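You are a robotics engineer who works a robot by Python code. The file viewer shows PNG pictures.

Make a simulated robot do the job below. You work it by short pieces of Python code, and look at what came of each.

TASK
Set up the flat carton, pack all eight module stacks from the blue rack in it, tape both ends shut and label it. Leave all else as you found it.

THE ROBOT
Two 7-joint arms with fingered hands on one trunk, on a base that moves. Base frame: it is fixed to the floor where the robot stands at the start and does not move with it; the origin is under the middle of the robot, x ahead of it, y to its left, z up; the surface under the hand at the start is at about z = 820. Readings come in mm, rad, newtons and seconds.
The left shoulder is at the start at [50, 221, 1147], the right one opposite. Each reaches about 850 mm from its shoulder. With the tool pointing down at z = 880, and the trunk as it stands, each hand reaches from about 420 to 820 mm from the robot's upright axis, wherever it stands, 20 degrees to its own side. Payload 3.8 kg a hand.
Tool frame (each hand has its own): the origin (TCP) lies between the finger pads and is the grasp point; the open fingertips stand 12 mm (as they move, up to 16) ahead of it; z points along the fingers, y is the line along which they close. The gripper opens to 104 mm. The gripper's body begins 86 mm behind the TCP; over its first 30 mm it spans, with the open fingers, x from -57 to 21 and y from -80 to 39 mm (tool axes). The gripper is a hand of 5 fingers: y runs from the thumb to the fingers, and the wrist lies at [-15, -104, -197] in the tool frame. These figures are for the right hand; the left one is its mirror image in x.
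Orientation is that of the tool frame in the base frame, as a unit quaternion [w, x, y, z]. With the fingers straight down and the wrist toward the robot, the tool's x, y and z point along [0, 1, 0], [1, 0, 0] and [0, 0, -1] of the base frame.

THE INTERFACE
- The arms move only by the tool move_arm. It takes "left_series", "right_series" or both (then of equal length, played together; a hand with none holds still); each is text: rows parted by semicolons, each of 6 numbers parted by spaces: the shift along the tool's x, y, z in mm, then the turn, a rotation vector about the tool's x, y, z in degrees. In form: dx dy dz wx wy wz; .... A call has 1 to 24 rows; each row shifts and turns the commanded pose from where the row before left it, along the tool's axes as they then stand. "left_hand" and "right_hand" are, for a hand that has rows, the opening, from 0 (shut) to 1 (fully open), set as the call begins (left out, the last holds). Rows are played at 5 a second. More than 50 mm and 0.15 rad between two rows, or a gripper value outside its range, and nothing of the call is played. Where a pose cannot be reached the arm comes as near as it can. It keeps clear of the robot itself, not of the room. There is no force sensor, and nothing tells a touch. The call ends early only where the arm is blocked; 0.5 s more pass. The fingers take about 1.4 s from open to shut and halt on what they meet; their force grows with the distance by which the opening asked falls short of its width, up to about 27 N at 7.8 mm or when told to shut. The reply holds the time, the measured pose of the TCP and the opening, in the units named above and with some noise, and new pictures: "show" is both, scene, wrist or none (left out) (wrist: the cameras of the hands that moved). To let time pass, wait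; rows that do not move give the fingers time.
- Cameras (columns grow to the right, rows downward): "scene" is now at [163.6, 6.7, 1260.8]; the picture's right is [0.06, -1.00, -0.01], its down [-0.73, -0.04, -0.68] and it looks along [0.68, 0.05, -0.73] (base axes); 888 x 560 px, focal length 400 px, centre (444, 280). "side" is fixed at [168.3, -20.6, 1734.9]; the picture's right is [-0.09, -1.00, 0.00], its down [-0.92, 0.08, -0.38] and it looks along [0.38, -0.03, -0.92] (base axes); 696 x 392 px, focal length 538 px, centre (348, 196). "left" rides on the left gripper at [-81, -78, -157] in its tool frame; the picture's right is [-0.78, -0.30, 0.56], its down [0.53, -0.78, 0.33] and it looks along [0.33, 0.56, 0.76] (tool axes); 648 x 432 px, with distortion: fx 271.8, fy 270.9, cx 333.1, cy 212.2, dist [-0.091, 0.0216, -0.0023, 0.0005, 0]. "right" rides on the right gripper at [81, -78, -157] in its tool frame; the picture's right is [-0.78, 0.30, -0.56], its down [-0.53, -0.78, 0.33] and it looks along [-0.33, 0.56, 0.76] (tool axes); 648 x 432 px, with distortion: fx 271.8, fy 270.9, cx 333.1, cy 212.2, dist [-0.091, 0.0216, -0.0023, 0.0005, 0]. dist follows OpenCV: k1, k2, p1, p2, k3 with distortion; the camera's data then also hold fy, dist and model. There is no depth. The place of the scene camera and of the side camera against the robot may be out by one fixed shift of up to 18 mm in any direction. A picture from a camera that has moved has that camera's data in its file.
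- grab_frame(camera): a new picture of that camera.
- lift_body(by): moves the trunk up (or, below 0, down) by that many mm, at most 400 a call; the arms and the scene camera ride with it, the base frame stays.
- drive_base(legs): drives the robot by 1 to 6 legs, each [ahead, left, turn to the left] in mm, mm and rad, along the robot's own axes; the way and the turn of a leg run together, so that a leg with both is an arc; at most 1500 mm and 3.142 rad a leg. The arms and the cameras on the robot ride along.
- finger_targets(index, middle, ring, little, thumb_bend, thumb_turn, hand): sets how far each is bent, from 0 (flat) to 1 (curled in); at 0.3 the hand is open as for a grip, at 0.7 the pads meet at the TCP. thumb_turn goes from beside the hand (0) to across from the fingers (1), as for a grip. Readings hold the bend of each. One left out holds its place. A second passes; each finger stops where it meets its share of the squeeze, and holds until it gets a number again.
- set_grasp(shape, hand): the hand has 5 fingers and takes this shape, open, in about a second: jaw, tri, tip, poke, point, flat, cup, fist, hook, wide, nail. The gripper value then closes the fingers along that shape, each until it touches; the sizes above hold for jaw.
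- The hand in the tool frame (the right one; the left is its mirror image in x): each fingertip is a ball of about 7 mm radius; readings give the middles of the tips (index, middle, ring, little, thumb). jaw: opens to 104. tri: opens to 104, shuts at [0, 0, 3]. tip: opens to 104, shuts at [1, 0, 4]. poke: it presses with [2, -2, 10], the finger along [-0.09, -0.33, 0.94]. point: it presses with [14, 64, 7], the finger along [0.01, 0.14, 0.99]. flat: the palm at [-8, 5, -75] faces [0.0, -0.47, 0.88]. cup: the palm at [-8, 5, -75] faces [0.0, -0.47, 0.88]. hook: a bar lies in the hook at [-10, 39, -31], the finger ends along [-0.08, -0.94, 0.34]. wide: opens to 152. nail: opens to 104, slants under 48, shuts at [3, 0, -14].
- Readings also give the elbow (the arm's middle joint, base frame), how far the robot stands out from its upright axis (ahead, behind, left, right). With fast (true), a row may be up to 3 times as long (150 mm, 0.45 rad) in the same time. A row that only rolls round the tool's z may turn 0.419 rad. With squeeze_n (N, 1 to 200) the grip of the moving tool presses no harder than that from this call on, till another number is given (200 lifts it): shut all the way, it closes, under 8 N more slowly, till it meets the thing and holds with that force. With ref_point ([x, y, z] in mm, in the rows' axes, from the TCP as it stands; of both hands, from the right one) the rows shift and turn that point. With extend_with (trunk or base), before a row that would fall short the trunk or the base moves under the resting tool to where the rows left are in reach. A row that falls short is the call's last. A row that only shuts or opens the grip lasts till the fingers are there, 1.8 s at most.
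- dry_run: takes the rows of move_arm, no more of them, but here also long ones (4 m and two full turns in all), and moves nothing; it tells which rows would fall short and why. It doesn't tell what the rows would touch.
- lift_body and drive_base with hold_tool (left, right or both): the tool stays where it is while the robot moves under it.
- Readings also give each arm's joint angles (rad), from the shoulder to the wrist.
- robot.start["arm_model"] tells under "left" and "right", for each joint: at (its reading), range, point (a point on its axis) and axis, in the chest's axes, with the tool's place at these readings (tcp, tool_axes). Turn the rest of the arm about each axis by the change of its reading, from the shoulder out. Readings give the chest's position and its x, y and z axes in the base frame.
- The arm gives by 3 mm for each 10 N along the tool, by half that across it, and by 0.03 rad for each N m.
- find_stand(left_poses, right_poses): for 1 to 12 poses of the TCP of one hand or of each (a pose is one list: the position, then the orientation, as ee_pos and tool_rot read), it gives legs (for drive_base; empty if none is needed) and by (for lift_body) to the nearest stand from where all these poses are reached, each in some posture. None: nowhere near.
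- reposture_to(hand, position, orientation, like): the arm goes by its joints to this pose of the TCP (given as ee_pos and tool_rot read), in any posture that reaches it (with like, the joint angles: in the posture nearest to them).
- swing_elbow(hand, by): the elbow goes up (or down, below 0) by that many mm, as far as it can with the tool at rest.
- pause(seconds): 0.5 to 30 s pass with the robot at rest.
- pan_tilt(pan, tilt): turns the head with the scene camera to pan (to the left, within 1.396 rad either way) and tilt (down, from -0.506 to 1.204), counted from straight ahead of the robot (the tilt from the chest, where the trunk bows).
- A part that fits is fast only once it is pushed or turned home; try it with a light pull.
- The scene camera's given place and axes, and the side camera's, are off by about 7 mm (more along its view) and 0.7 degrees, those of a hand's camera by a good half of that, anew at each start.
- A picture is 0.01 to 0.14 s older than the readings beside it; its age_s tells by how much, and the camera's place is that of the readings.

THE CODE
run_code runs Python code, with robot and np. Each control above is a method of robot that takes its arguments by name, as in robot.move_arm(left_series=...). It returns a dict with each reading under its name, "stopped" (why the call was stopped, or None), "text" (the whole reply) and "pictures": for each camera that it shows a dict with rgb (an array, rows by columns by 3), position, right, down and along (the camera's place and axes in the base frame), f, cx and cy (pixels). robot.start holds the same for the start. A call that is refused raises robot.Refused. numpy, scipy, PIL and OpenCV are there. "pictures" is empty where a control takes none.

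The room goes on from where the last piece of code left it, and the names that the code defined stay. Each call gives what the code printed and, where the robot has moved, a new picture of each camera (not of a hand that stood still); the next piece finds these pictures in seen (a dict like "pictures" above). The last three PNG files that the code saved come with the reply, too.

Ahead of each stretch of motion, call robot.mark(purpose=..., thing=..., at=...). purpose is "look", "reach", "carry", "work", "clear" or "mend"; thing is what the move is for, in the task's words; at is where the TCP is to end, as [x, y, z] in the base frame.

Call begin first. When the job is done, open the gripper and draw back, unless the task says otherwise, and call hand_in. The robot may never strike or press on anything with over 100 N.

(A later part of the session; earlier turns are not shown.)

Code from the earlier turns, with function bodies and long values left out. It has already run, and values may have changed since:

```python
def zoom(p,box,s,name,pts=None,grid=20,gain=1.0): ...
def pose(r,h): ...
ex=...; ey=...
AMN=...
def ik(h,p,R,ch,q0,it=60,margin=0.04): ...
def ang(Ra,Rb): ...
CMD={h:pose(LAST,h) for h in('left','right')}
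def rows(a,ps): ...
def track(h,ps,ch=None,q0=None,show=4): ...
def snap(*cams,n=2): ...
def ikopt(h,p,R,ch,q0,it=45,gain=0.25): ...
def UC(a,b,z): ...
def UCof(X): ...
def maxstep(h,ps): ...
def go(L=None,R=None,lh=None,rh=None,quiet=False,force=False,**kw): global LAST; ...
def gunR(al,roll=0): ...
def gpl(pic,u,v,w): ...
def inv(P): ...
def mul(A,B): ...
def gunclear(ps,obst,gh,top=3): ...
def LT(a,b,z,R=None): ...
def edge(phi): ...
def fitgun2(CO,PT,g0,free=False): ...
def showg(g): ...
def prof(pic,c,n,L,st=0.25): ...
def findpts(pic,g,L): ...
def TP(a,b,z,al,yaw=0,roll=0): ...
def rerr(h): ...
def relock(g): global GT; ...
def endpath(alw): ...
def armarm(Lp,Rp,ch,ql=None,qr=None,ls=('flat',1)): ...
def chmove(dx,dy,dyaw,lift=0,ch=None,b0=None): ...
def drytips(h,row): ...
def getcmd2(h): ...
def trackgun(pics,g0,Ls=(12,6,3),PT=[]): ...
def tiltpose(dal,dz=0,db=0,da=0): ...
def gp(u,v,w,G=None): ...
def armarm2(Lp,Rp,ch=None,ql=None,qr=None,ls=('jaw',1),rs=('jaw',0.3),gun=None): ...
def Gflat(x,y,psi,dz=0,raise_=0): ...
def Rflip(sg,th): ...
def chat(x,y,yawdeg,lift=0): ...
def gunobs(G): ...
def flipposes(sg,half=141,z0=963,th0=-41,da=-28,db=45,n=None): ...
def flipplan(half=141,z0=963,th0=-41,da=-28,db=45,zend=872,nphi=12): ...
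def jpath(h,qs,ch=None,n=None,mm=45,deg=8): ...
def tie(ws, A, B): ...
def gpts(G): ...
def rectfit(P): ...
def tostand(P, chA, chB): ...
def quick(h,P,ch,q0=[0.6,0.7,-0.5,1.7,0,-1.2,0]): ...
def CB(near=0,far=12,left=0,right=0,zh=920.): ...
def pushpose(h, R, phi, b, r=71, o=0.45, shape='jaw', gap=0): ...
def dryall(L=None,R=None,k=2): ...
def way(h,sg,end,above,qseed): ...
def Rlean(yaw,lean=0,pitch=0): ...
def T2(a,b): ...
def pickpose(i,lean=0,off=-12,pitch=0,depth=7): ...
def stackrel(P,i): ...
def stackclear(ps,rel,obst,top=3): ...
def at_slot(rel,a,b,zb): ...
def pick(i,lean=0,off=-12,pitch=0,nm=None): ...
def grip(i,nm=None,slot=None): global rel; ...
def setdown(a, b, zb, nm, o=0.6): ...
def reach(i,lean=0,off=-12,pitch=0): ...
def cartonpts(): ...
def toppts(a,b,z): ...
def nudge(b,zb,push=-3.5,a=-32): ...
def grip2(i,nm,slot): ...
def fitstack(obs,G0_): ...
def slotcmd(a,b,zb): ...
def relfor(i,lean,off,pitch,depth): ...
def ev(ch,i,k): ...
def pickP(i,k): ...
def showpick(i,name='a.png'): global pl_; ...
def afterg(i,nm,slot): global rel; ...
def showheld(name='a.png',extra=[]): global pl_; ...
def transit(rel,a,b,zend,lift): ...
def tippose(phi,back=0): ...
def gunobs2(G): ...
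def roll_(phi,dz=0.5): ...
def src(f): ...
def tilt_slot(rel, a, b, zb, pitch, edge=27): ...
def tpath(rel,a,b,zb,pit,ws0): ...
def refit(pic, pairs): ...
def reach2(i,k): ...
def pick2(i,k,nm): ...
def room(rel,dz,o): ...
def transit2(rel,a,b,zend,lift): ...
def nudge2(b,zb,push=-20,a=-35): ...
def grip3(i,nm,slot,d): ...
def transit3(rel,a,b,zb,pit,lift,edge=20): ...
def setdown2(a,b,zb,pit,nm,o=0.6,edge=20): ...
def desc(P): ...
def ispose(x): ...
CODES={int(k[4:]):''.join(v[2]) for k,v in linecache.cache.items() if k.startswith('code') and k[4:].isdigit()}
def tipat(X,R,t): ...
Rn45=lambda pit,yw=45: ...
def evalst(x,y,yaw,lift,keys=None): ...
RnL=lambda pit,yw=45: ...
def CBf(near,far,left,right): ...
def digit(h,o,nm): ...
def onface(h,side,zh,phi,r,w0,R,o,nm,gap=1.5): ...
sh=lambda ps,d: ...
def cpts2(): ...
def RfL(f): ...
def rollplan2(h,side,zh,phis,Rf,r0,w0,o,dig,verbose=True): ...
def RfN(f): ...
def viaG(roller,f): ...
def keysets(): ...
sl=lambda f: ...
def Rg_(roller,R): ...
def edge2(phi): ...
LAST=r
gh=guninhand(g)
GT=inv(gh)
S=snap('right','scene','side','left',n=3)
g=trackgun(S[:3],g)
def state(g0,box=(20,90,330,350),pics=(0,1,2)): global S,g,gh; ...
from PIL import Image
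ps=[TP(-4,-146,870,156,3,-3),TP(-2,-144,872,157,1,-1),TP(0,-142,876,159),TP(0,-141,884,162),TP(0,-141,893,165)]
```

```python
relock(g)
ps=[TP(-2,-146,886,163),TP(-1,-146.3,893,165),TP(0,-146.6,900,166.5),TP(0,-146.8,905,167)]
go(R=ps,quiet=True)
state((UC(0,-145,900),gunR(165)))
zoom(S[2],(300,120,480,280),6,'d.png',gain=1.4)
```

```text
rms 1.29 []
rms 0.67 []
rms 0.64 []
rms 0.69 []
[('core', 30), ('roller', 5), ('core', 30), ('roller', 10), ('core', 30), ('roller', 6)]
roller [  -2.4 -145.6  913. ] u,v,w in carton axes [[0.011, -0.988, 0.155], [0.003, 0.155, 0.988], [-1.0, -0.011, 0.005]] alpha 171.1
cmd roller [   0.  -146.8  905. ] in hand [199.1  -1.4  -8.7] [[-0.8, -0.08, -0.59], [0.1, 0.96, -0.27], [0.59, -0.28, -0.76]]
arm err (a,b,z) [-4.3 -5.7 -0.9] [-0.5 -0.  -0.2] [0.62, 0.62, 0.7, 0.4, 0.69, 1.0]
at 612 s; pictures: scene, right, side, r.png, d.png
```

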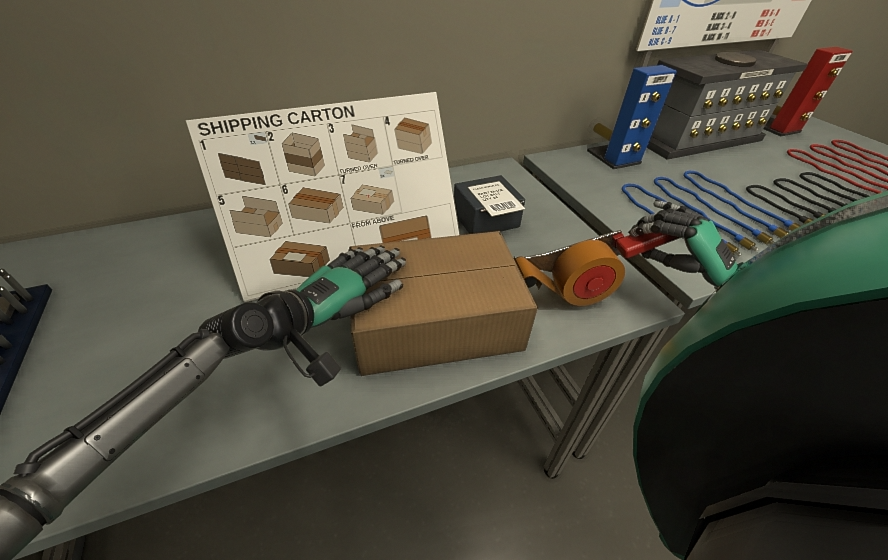

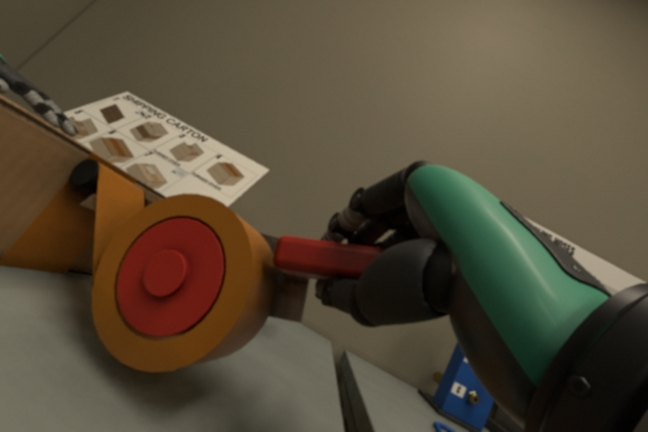

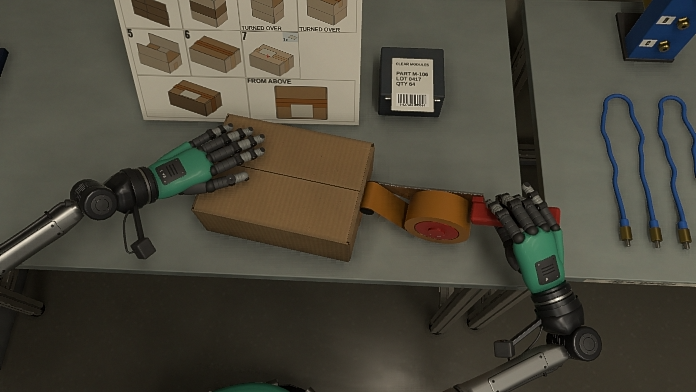

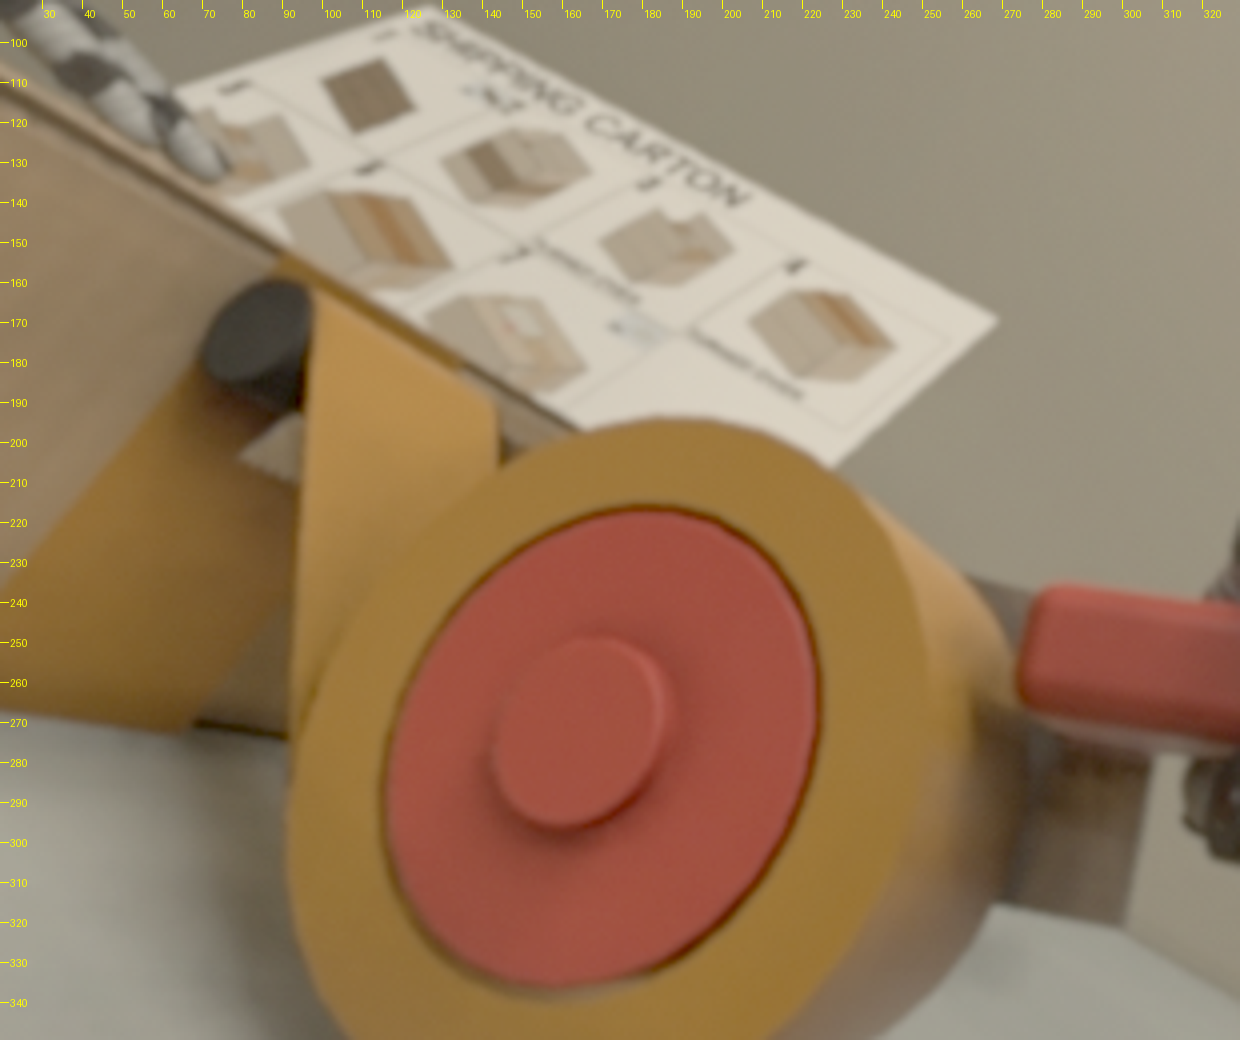

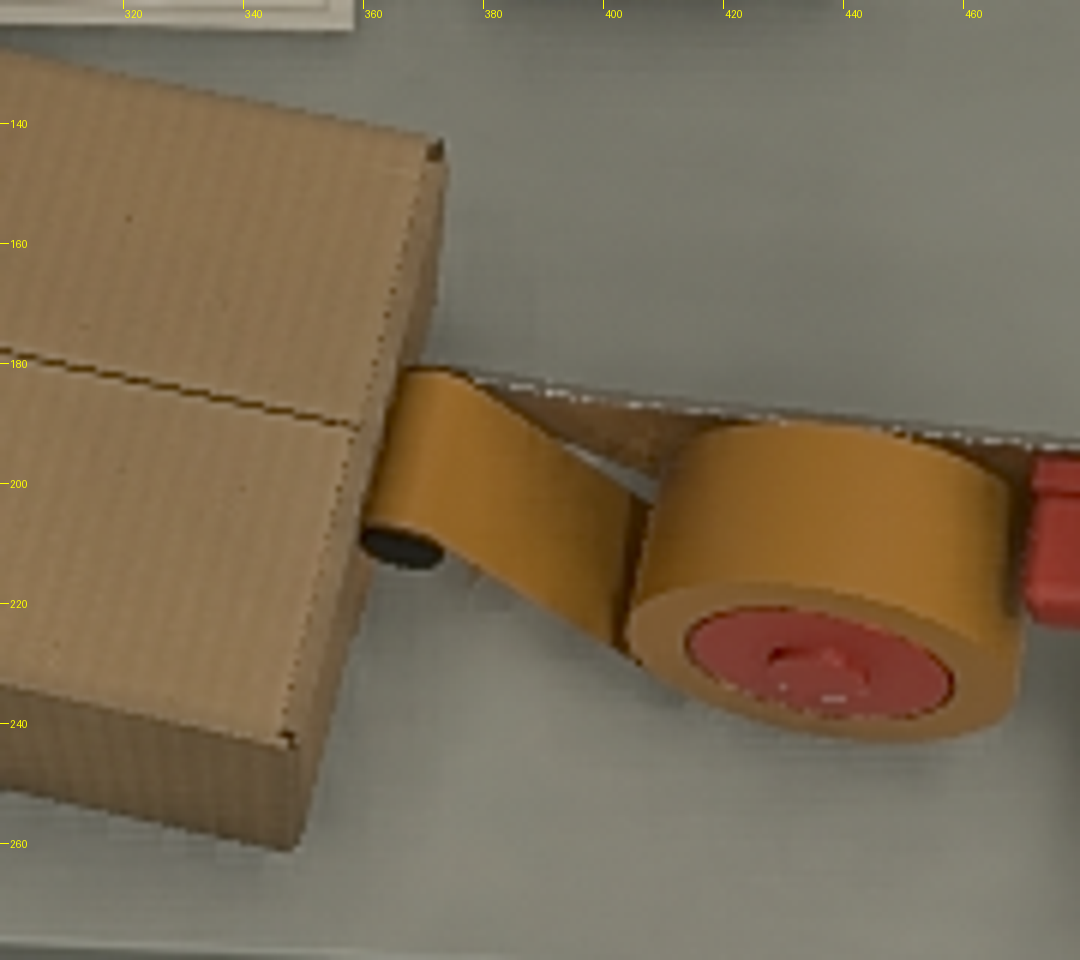

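```python
def usegh():
    global GT; GT=inv(gh)
def corner(phi,press=3.5,cb=-134,cz=925):
    r_=11.5-press; return cb+r_*np.cos(np.radians(phi)),cz+r_*np.sin(np.radians(phi))
usegh(); G=mul(CMD['right'],inv(GT)); showg(G)
ps1=[TP(1,-140.5,918,168),TP(1,-141.5,923,164)]+[TP(0.5,*corner(p_),a_) for p_,a_ in((175,158),(168,151),(160,144),(152,137),(144,130))]
ps2=[TP(0,*corner(p_),a_) for p_,a_ in((136,123),(128,116),(120,109),(112,102),(104,95),(96,88),(90,82))]
ps3=[TP(0,b_,933,a_) for b_,a_ in((-120,78),(-100,76),(-75,75),(-50,75),(-25,75),(0,75),(20,74))]
print(maxstep('right',ps1+ps2+ps3)); print(track('right',ps1+ps2+ps3,show=2)[1:])
print(robot.dry_run(right_series=rows(CMD['right'],ps1+ps2+ps3))['text'])
```

```text
roller [   1.3 -139.6  915.7] u,v,w in carton axes [[0.014, -0.989, 0.145], [0.003, 0.145, 0.989], [-1.0, -0.014, 0.005]] alpha 171.6
(np.float64(28.4), np.float64(7.0))
right 0 [ 457.  -257.8  958. ] [0.05, 0.46, 1.37, 1.08, 1.92, -1.54, -1.69] e 0 0 elb [136. -35. 982.] wr [ 250. -341.  940.]
right 2 [ 459.1 -249.6  998.9] [-0.01, 0.44, 1.35, 1.32, 1.86, -1.48, -1.62] e 0 0 elb [123. -32. 979.] wr [ 252. -334. 1006.]
right 4 [ 466.5 -227.1 1043.6] [-0.08, 0.44, 1.31, 1.6, 1.75, -1.41, -1.55] e 0 0 elb [106. -35. 980.] wr [ 261. -306. 1085.]
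right 6 [ 477.1 -194.9 1081.3] [-0.15, 0.47, 1.25, 1.85, 1.62, -1.35, -1.47] e 0 0 elb [ 93. -45. 986.] wr [ 276. -260. 1155.]
right 8 [ 489.8 -154.8 1109.6] [-0.21, 0.54, 1.18, 2.06, 1.45, -1.31, -1.36] e 0 0 elb [ 85. -62. 999.] wr [ 296. -199. 1212.]
right 10 [ 504.6 -109.5 1126.8] [-0.27, 0.65, 1.06, 2.23, 1.24, -1.3, -1.22] e 0 0 elb [  87.  -87. 1021.] wr [ 319. -128. 1251.]
right 12 [ 520.4  -61.6 1131.9] [-0.3, 0.84, 0.89, 2.35, 1.01, -1.32, -1.04] e 0 0 elb [ 104. -118. 1057.] wr [ 345.  -49. 1270.]
right 14 [ 535.8  -14.7 1128. ] [-0.27, 1.07, 0.67, 2.39, 0.84, -1.35, -0.82] e 0 0 elb [ 137. -146. 1106.] wr [ 368.   21. 1272.]
right 16 [ 553.    37.6 1125.6] [-0.13, 1.42, 0.38, 2.38, 0.81, -1.29, -0.49] e 0 0 elb [ 180. -163. 1193.] wr [ 388.   81. 1270.]
right 18 [ 568.7   85.1 1125.6] [-0.22, 1.95, 0.34, 2.33, 0.9, -1.05, -0.06] e 0 0 elb [ 214. -133. 1335.] wr [ 403.  128. 1270.]
right 20 [ 583.8  131.1 1124.7] [-0.43, 2.19, 0.51, 2.25, 0.94, -1.03, 0.11] e 0 0 elb [ 254.  -86. 1379.] wr [ 419.  176. 1269.]
(np.float64(0.003921584124285337), np.float64(0.12098557174482849))
every row is in reach
right fingertips at the last pose, as now bent (base frame): [[589.0, 140.0, 1110.0], [600.0, 136.0, 1125.0], [600.0, 136.0, 1144.0], [623.0, 173.0, 1147.0], [578.0, 117.0, 1127.0]]
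at 612 s; pictures: scene, side
```

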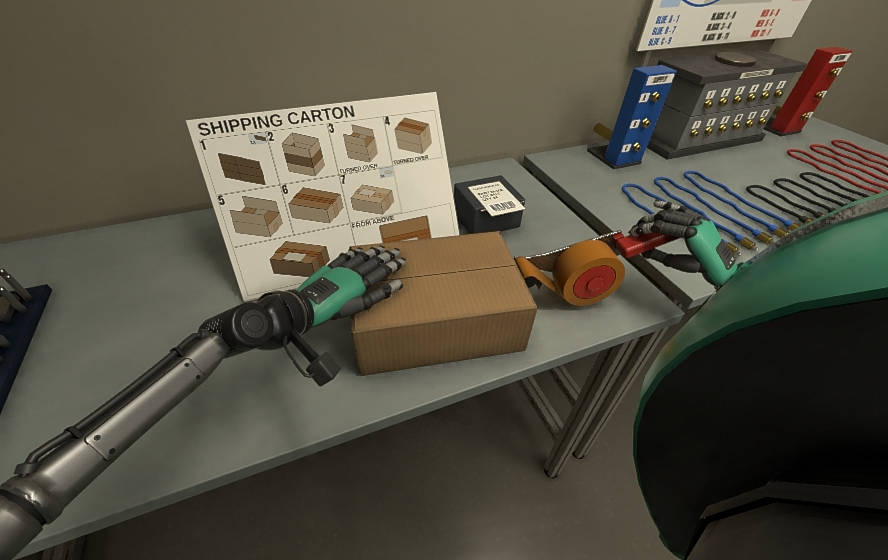

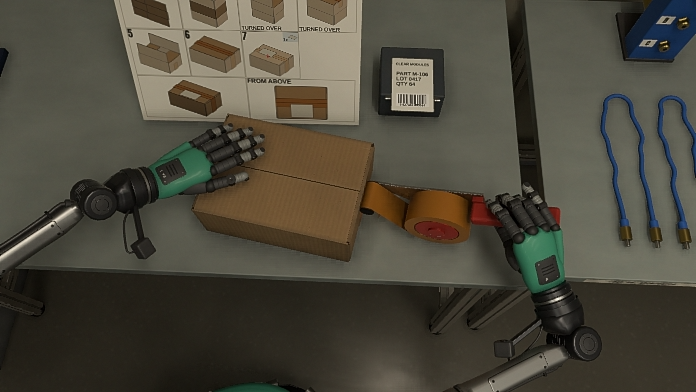

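```python
robot.mark(purpose='work',thing='tape on the carton top',at=ps3[-1][0].round().tolist())
go(R=ps1[:6],quiet=True)
state(mul(pose(LAST,'right'),gh))
zoom(S[2],(300,120,480,280),6,'d.png',gain=1.4)
```

```text
rms 0.7 []
rms 0.74 []
rms 0.74 []
rms 0.73 []
[('core', 30), ('roller', 6), ('core', 30), ('roller', 10), ('core', 30), ('roller', 4)]
roller [  -3.8 -144.2  925.6] u,v,w in carton axes [[-0.017, -0.703, 0.711], [0.024, 0.71, 0.703], [-1.0, 0.029, 0.005]] alpha 134.7
cmd roller [   0.5 -141.1  928.8] in hand [200.4  -9.1  -9.5] [[-0.79, -0.06, -0.61], [0.12, 0.96, -0.24], [0.6, -0.26, -0.76]]
arm err (a,b,z) [-7.1 -4.3 -1.9] [-0.5  0.2 -0.2] [0.62, 0.63, 0.71, 0.4, 0.69, 1.0]
at 614 s; pictures: scene, right, left, side, r.png, d.png
```

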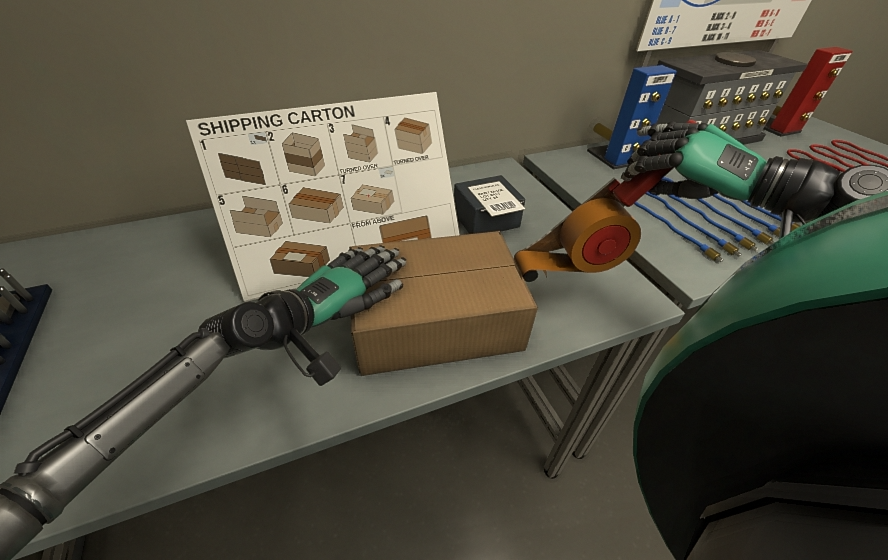

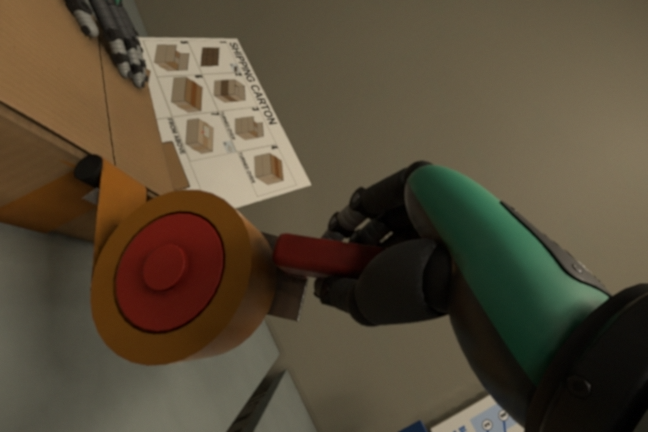

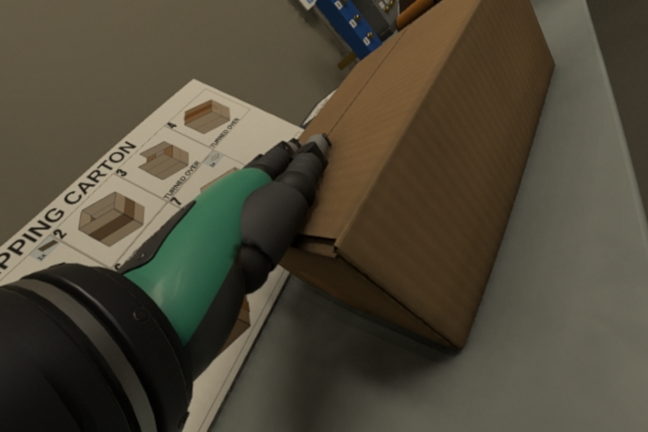

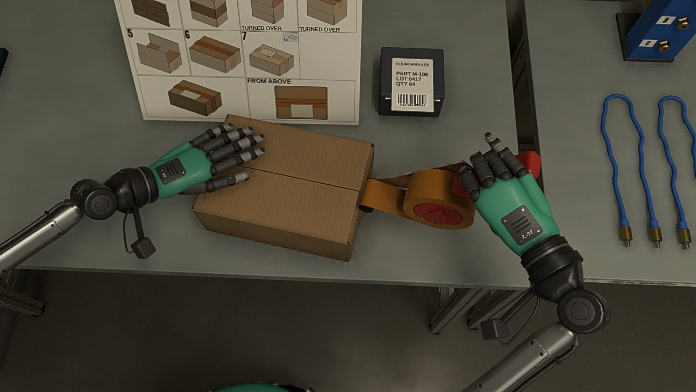

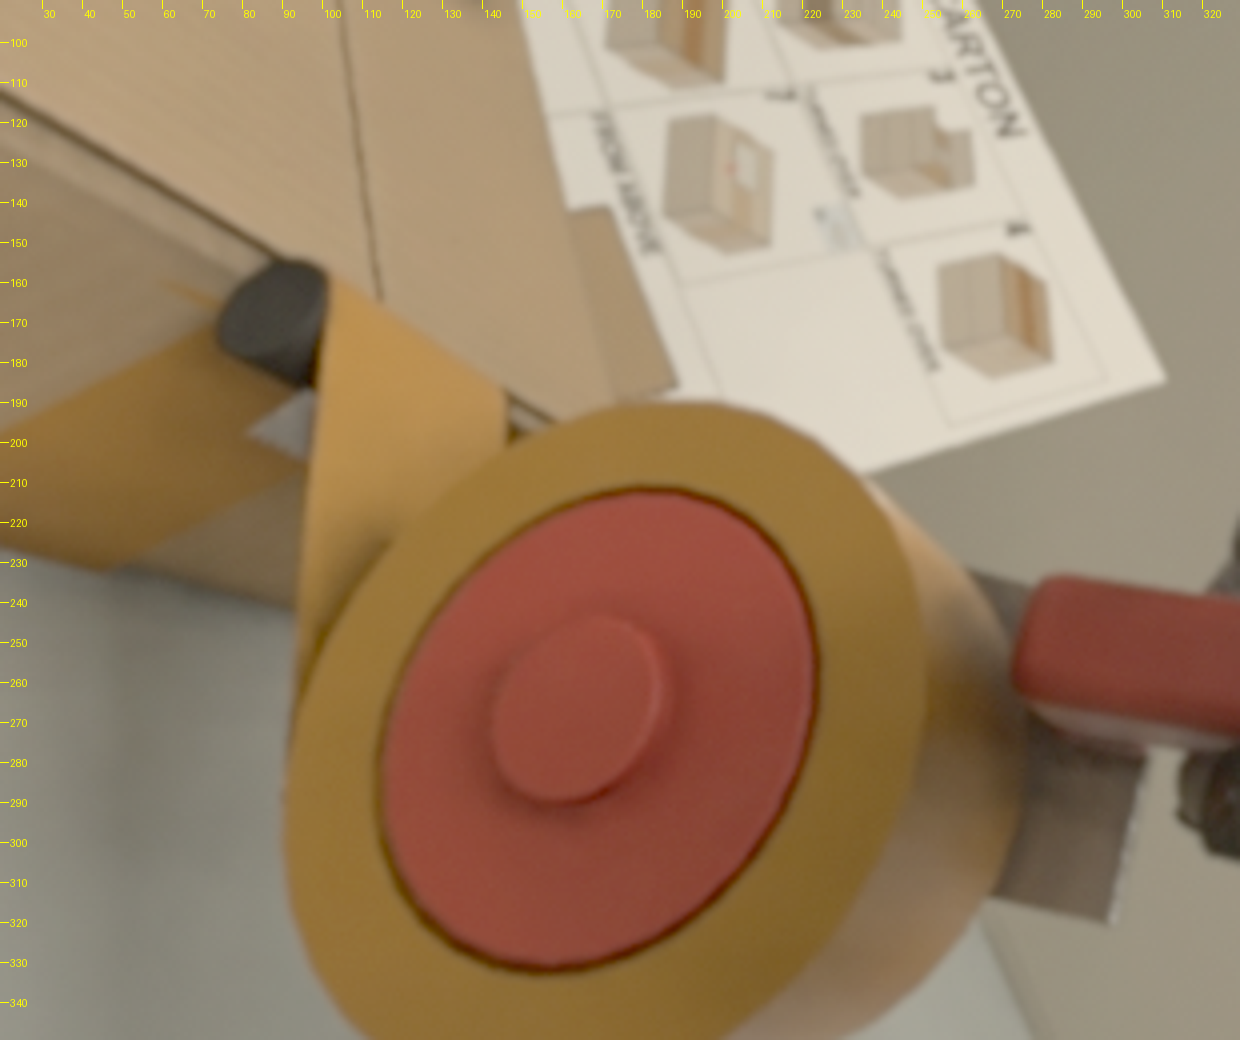

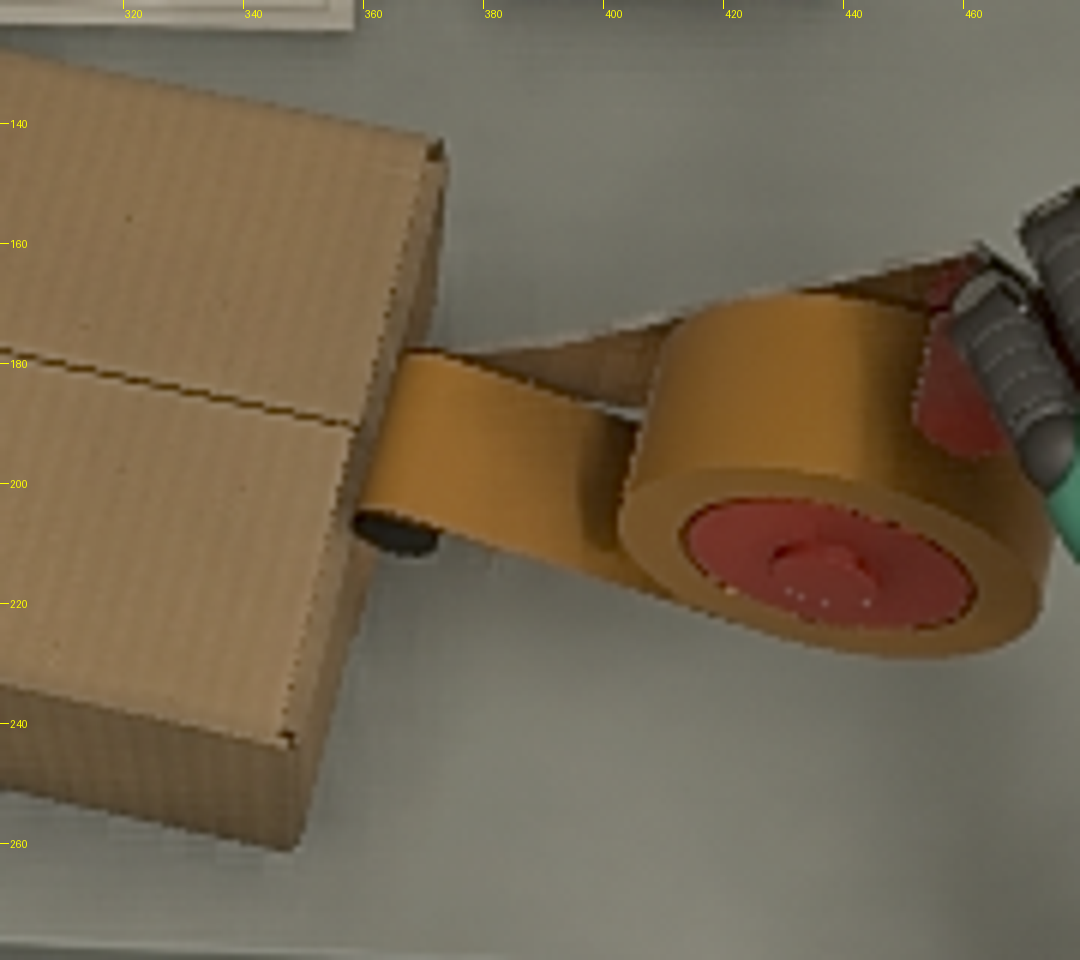

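```python
for h in('left','right'):
    P_,n_=getcmd2(h); d=P_[0]-CMD[h][0]; print(h,'cmd2-CMD',np.round([d@ex,d@ey,d[2]],1),ang(P_[1],CMD[h][1]))
    d=pose(LAST,h)[0]-P_[0]; print(' meas-cmd2',np.round([d@ex,d@ey,d[2]],1))
print(LAST['text'])
Sx=snap('right',n=6)[0]
zoom(Sx,(30,120,170,230),8,'r.png',grid=10,gain=2.2)
```

```text
left cmd2-CMD [ 0.8 -2.2 -0.5] 0.10023867427934557
 meas-cmd2 [ 0.8 -0.3 10. ]
right cmd2-CMD [-2.3 -2.6 -1.9] 0.14130068657650954
 meas-cmd2 [-4.7 -1.7  0. ]
time_s: 614.2
left_ee_pos: [577.4, 179.4, 866.9]
left_tool_rot: [0.209, 0.949, 0.219, 0.082]
left_width: 0.1
left_shape: flat
left_bend: [0.0, 0.0, 0.0, 0.0, 0.72, 0.0]
left_fingertips: [[-12.0, 95.6, -25.3], [10.8, 106.0, -19.5], [31.9, 97.6, -24.1], [54.9, 74.5, -37.1], [-37.4, 57.1, -47.0]]
left_joint angles: [1.056, -0.028, -1.422, 0.99, 1.614, -0.365, -0.761]
left_elbow: [273.4, 567.0, 1079.6]
right_ee_pos: [463.4, -214.0, 1061.6]
right_tool_rot: [0.399, 0.407, 0.798, 0.196]
right_width: 15.9
right_shape: fingers
right_bend: [0.62, 0.63, 0.71, 0.4, 0.69, 1.0]
right_fingertips: [[7.9, 18.0, 4.3], [-13.4, 14.2, 6.1], [-27.8, 9.6, -3.3], [-40.9, 49.1, -14.7], [-0.9, -12.4, 4.4]]
right_joint angles: [-0.096, 0.442, 1.304, 1.73, 1.672, -1.412, -1.517]
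right_elbow: [102.1, -33.1, 982.2]
right joints allow a turn about the tool's z of: [5.934, -2.094]
trunk travel left (down, up): [-304.0, 152.0]
robot x, y, heading: [39.7, 329.6, 0.19]
stands out: [575.0, 362.0, 297.0, 704.0]
chest position: [24.0, 328.3, 1232.7]
chest axes: [[0.9803, 0.1878, -0.0611], [-0.1882, 0.9821, 0.0], [0.06, 0.0115, 0.9981]]
head pan, tilt: [-0.702, 0.719]
Traceback (most recent call last):
  File "code384", line 5, in <module>
    Sx=snap('right',n=6)[0]
       ~~~~~~~~~~~~~~~~~^^^
KeyError: 0
at 614 s; pictures: scene, side
```

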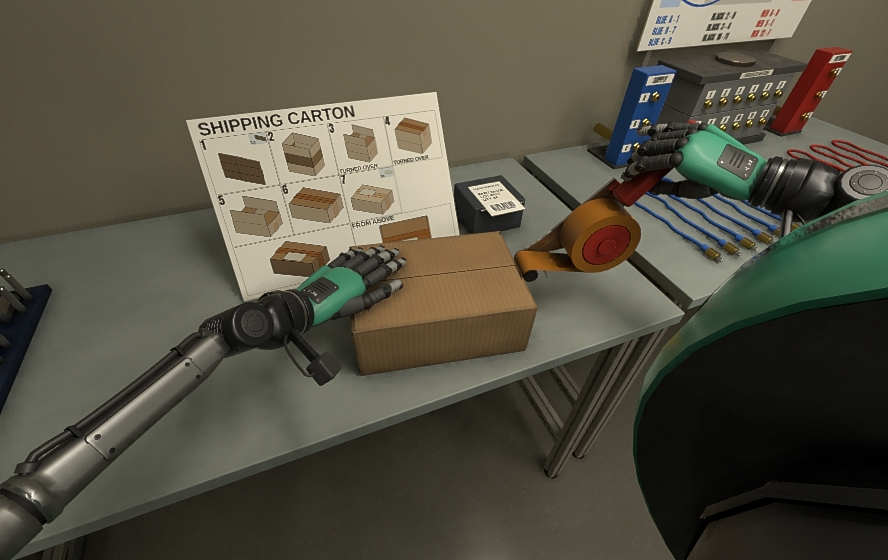

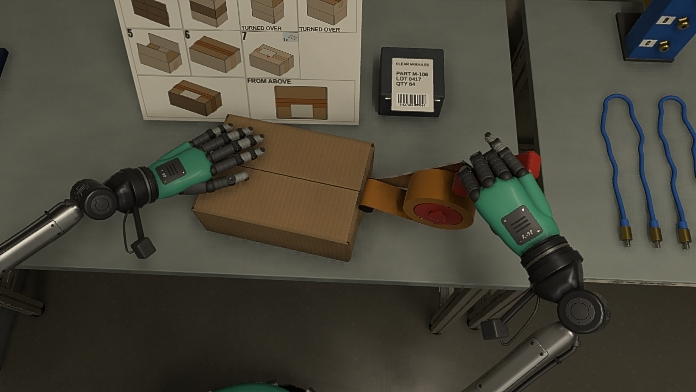

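```python
CMD['right']=getcmd2('right')[0]; usegh(); showg(mul(CMD['right'],inv(GT)))
ps2=[TP(-0.5,b_,z_,a_) for b_,z_,a_ in((-140.5,927,128),(-138.8,929.5,121),(-136.8,931.5,114),(-134.5,932.8,107),(-132,933.3,100),(-129,933.5,93),(-125,933.5,87))]
print(maxstep('right',ps2))
go(R=ps2,quiet=True)
state(mul(pose(LAST,'right'),gh),box=(0,60,330,350))
zoom(S[1],(440,160,640,340),6,'d.png',gain=1.4)
```

```text
roller [   1.  -141.1  927.1] u,v,w in carton axes [[-0.018, -0.711, 0.703], [0.02, 0.703, 0.711], [-1.0, 0.027, 0.002]] alpha 135.3
(np.float64(27.5), np.float64(7.5))
rms 2.27 []
rms 1.03 []
rms 0.86 []
rms 0.87 []
[('core', 30), ('roller', 8), ('core', 30), ('roller', 10), ('core', 6), ('roller', 7)]
roller [  -3.7 -132.1  936.3] u,v,w in carton axes [[0.01, 0.076, 0.997], [0.019, 0.997, -0.076], [-1.0, 0.019, 0.008]] alpha 85.7
cmd roller [  -0.5 -125.   933.5] in hand [198.8  -6.6  -9.3] [[-0.8, -0.05, -0.6], [0.11, 0.97, -0.23], [0.59, -0.25, -0.77]]
arm err (a,b,z) [-1.6 -0.1  0.8] [-1.4 -0.1 -0.4] [0.61, 0.63, 0.71, 0.4, 0.69, 1.0]
at 616 s; pictures: scene, right, left, side, r.png, d.png
```

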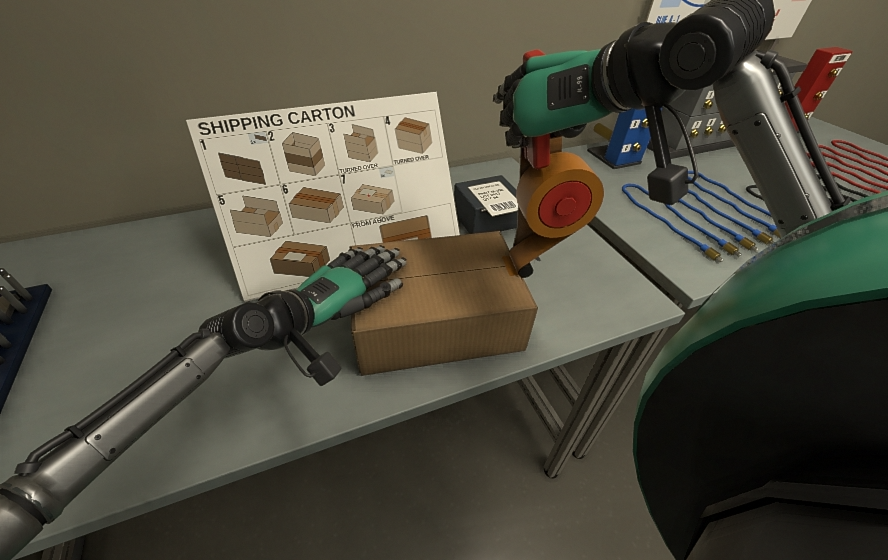

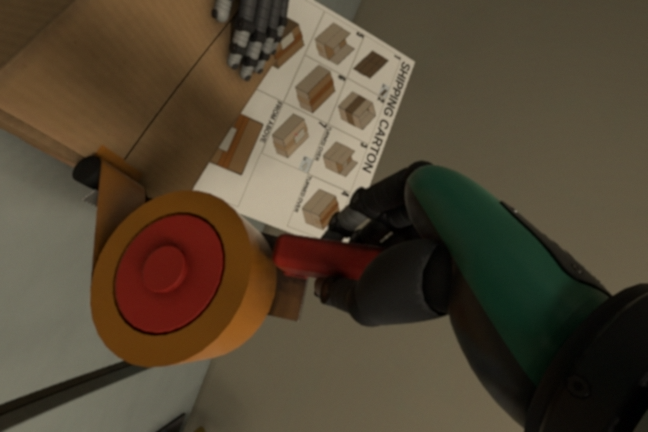

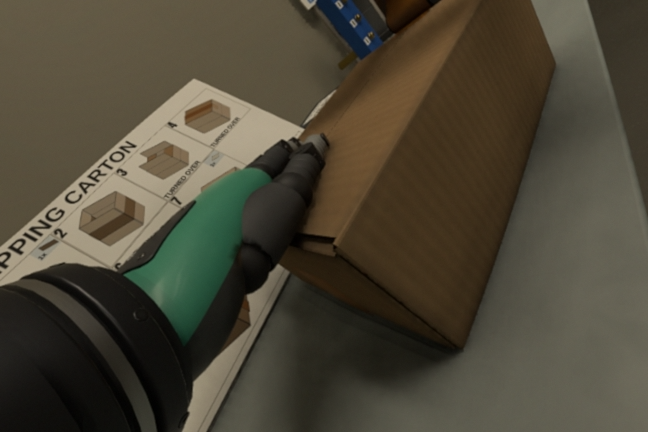

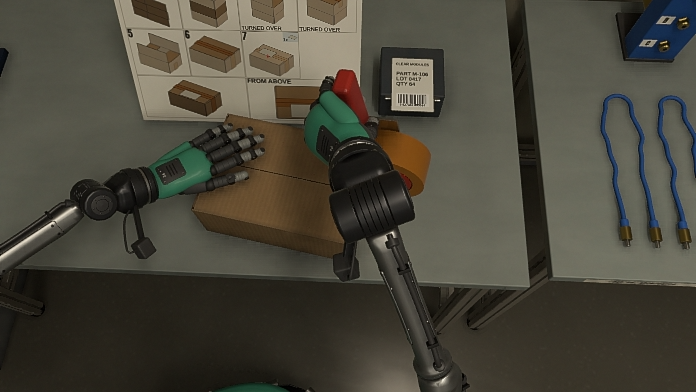

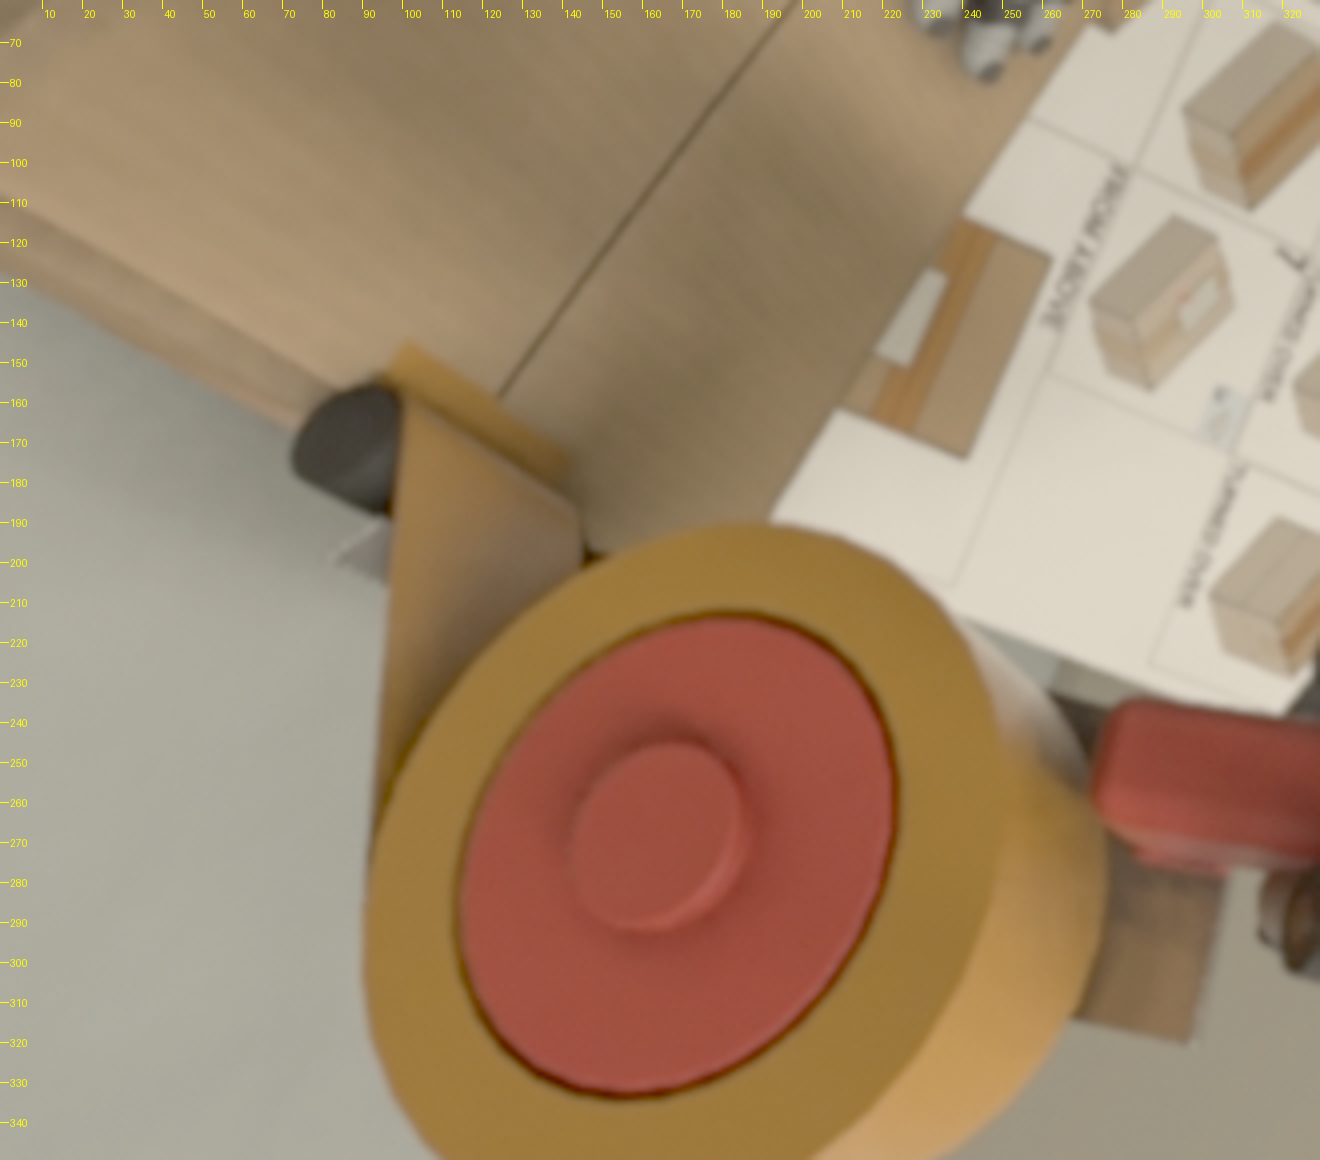

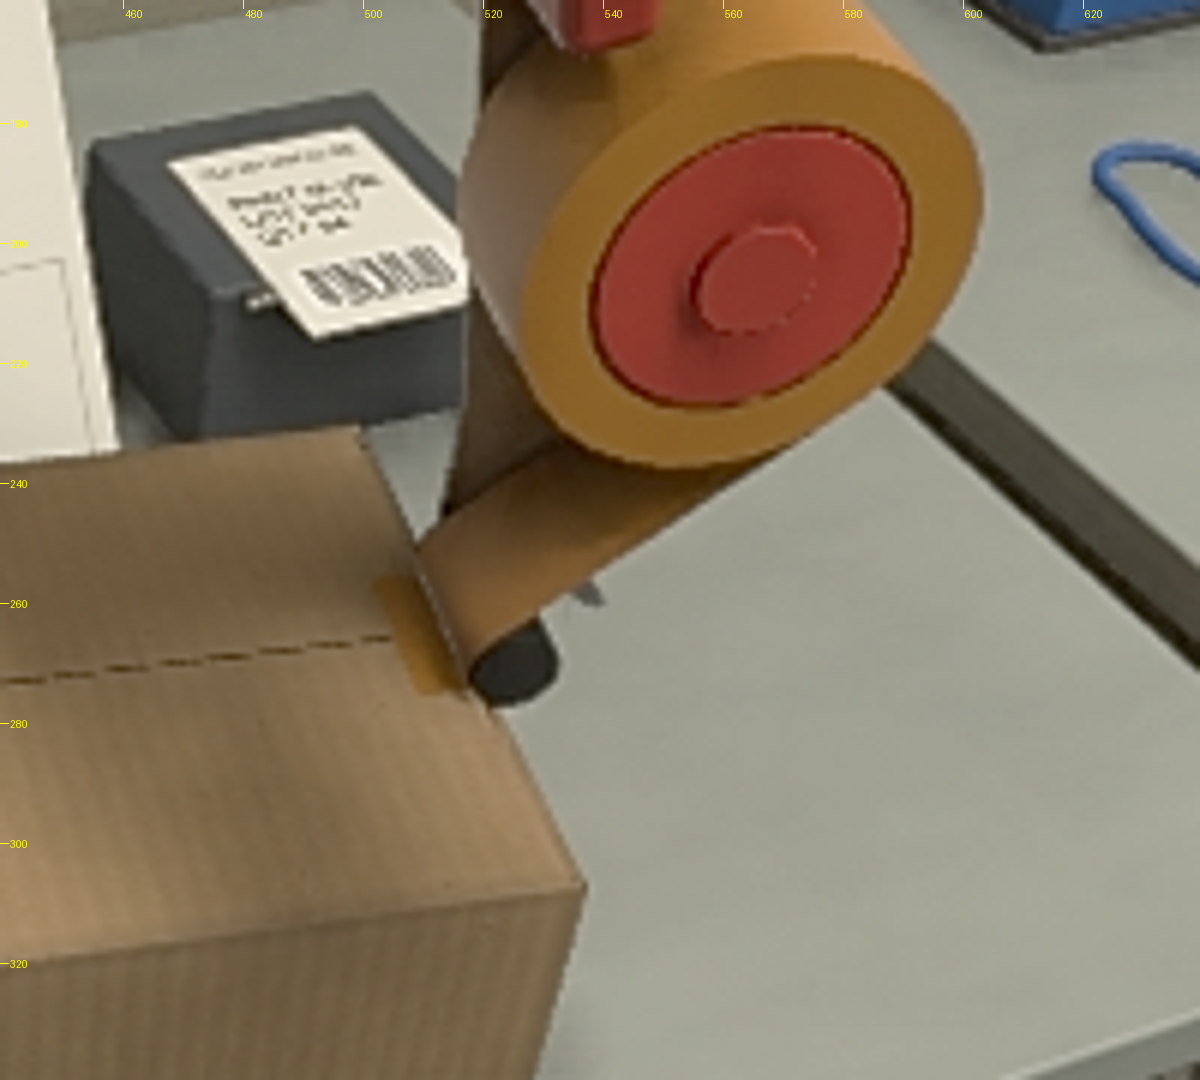

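```python
usegh()
print(LAST['right_joint angles'],LAST['right_elbow'],LAST['chest position'])
ps3=[TP(-0.5,b_,933,a_) for b_,a_ in((-118,81),(-100,77),(-75,75),(-50,75),(-25,75),(0,75),(20,74))]
ps4=[TP(0,b_,933,a_) for b_,a_ in((26,68),(34,61),(45,55),(70,54),(95,52),(118,50))]
ps5=[TP(0,b_,z_,a_) for b_,z_,a_ in((130,933,45),(136,931,39),(140,927,33),(142,921,28),(142,905,25),(142,888,24),(142,870,24))]
print(track('right',ps3+ps4+ps5,show=2)[1:])
for k in(7,13,20):
    print(robot.dry_run(right_series=rows(CMD['right'],(ps3+ps4+ps5)[:k]))['text'][:700])
print(AMN['right']['rg'].round(2).tolist())
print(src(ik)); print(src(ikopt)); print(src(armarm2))
```

```text
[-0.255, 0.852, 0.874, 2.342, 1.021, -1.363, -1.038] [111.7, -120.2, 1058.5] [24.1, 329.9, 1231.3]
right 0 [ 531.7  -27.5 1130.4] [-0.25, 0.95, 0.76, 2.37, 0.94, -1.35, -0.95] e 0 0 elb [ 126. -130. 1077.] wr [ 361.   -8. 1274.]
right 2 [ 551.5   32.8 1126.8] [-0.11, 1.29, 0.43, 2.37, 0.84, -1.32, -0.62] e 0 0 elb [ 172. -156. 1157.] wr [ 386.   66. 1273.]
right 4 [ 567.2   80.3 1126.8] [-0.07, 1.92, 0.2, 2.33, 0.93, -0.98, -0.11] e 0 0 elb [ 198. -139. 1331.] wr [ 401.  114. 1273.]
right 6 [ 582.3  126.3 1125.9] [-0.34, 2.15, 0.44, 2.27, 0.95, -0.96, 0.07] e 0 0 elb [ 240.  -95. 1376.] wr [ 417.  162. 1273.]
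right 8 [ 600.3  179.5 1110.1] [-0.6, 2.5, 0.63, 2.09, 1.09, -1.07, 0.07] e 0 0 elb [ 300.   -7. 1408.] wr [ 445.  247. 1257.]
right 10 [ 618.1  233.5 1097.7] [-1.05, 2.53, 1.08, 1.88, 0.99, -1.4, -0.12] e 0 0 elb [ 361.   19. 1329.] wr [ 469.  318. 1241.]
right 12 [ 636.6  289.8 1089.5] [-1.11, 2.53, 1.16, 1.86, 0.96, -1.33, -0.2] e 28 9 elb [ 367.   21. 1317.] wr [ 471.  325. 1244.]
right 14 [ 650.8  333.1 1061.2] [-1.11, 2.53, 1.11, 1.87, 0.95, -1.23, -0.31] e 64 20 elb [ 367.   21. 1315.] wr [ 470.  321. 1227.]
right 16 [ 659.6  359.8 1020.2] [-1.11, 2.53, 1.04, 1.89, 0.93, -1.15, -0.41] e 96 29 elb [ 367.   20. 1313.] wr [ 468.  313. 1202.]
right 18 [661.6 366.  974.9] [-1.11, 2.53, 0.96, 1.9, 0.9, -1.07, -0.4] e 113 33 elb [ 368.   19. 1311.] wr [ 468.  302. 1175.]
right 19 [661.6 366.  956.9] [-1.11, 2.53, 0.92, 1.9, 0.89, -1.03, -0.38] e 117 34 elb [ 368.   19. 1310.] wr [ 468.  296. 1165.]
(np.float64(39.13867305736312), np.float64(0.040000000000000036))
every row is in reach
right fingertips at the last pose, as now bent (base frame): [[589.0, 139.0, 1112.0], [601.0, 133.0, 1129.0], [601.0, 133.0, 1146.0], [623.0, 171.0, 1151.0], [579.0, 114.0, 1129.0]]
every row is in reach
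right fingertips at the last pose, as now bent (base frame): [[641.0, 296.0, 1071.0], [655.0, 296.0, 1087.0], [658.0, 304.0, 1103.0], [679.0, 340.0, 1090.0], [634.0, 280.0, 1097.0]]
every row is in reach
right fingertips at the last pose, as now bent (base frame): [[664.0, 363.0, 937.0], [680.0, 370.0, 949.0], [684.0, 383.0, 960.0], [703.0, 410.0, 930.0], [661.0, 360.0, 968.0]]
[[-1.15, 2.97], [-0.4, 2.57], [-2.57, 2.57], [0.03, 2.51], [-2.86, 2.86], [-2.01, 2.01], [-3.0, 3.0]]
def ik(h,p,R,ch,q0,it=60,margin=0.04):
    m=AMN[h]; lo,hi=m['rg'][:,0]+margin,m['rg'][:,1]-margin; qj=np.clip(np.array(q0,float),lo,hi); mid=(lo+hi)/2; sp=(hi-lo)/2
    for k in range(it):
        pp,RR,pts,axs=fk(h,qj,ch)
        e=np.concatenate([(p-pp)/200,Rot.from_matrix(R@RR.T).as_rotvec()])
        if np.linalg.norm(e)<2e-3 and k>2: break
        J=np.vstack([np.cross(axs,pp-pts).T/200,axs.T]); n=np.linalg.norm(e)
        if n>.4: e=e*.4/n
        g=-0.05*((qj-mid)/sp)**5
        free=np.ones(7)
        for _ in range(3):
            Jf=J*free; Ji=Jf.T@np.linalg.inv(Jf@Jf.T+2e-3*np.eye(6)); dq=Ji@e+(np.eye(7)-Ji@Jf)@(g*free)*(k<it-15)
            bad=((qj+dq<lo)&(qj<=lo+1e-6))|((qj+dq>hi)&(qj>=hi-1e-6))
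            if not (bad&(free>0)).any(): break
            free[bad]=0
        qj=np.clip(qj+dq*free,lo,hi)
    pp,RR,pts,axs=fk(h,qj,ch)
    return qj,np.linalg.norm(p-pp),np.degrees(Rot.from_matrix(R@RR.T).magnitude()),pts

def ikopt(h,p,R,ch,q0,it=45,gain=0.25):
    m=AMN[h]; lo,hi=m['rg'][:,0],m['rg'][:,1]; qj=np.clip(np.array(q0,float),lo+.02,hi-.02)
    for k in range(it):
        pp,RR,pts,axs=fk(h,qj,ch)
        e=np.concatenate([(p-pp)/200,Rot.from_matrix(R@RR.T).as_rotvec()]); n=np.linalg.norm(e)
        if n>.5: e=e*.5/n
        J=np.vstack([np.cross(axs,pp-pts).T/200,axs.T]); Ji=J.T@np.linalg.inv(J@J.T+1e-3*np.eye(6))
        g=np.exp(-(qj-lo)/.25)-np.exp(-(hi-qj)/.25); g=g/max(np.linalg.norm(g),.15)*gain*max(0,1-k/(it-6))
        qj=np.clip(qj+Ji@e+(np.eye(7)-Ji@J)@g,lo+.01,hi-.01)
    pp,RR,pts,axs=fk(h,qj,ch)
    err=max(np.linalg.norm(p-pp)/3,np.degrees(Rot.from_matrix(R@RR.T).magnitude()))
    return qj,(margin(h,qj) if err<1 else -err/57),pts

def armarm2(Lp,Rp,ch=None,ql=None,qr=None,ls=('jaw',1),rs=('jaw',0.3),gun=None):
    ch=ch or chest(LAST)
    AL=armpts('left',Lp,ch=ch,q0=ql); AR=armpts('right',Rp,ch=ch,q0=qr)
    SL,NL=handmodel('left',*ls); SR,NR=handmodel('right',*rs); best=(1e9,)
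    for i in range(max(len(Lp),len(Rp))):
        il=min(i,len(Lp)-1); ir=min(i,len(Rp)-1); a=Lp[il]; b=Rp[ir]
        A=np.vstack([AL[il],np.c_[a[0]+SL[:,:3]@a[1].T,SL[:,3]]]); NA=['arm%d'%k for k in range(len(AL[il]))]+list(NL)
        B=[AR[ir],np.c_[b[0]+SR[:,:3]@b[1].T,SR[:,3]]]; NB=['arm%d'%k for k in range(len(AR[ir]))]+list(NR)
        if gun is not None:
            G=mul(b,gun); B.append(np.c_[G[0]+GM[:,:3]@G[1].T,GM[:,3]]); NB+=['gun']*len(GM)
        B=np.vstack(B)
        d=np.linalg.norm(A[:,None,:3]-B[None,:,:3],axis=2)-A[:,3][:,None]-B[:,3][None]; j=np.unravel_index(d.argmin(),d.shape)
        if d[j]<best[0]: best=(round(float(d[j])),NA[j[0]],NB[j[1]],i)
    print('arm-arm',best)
at 616 s; pictures: scene, side
```

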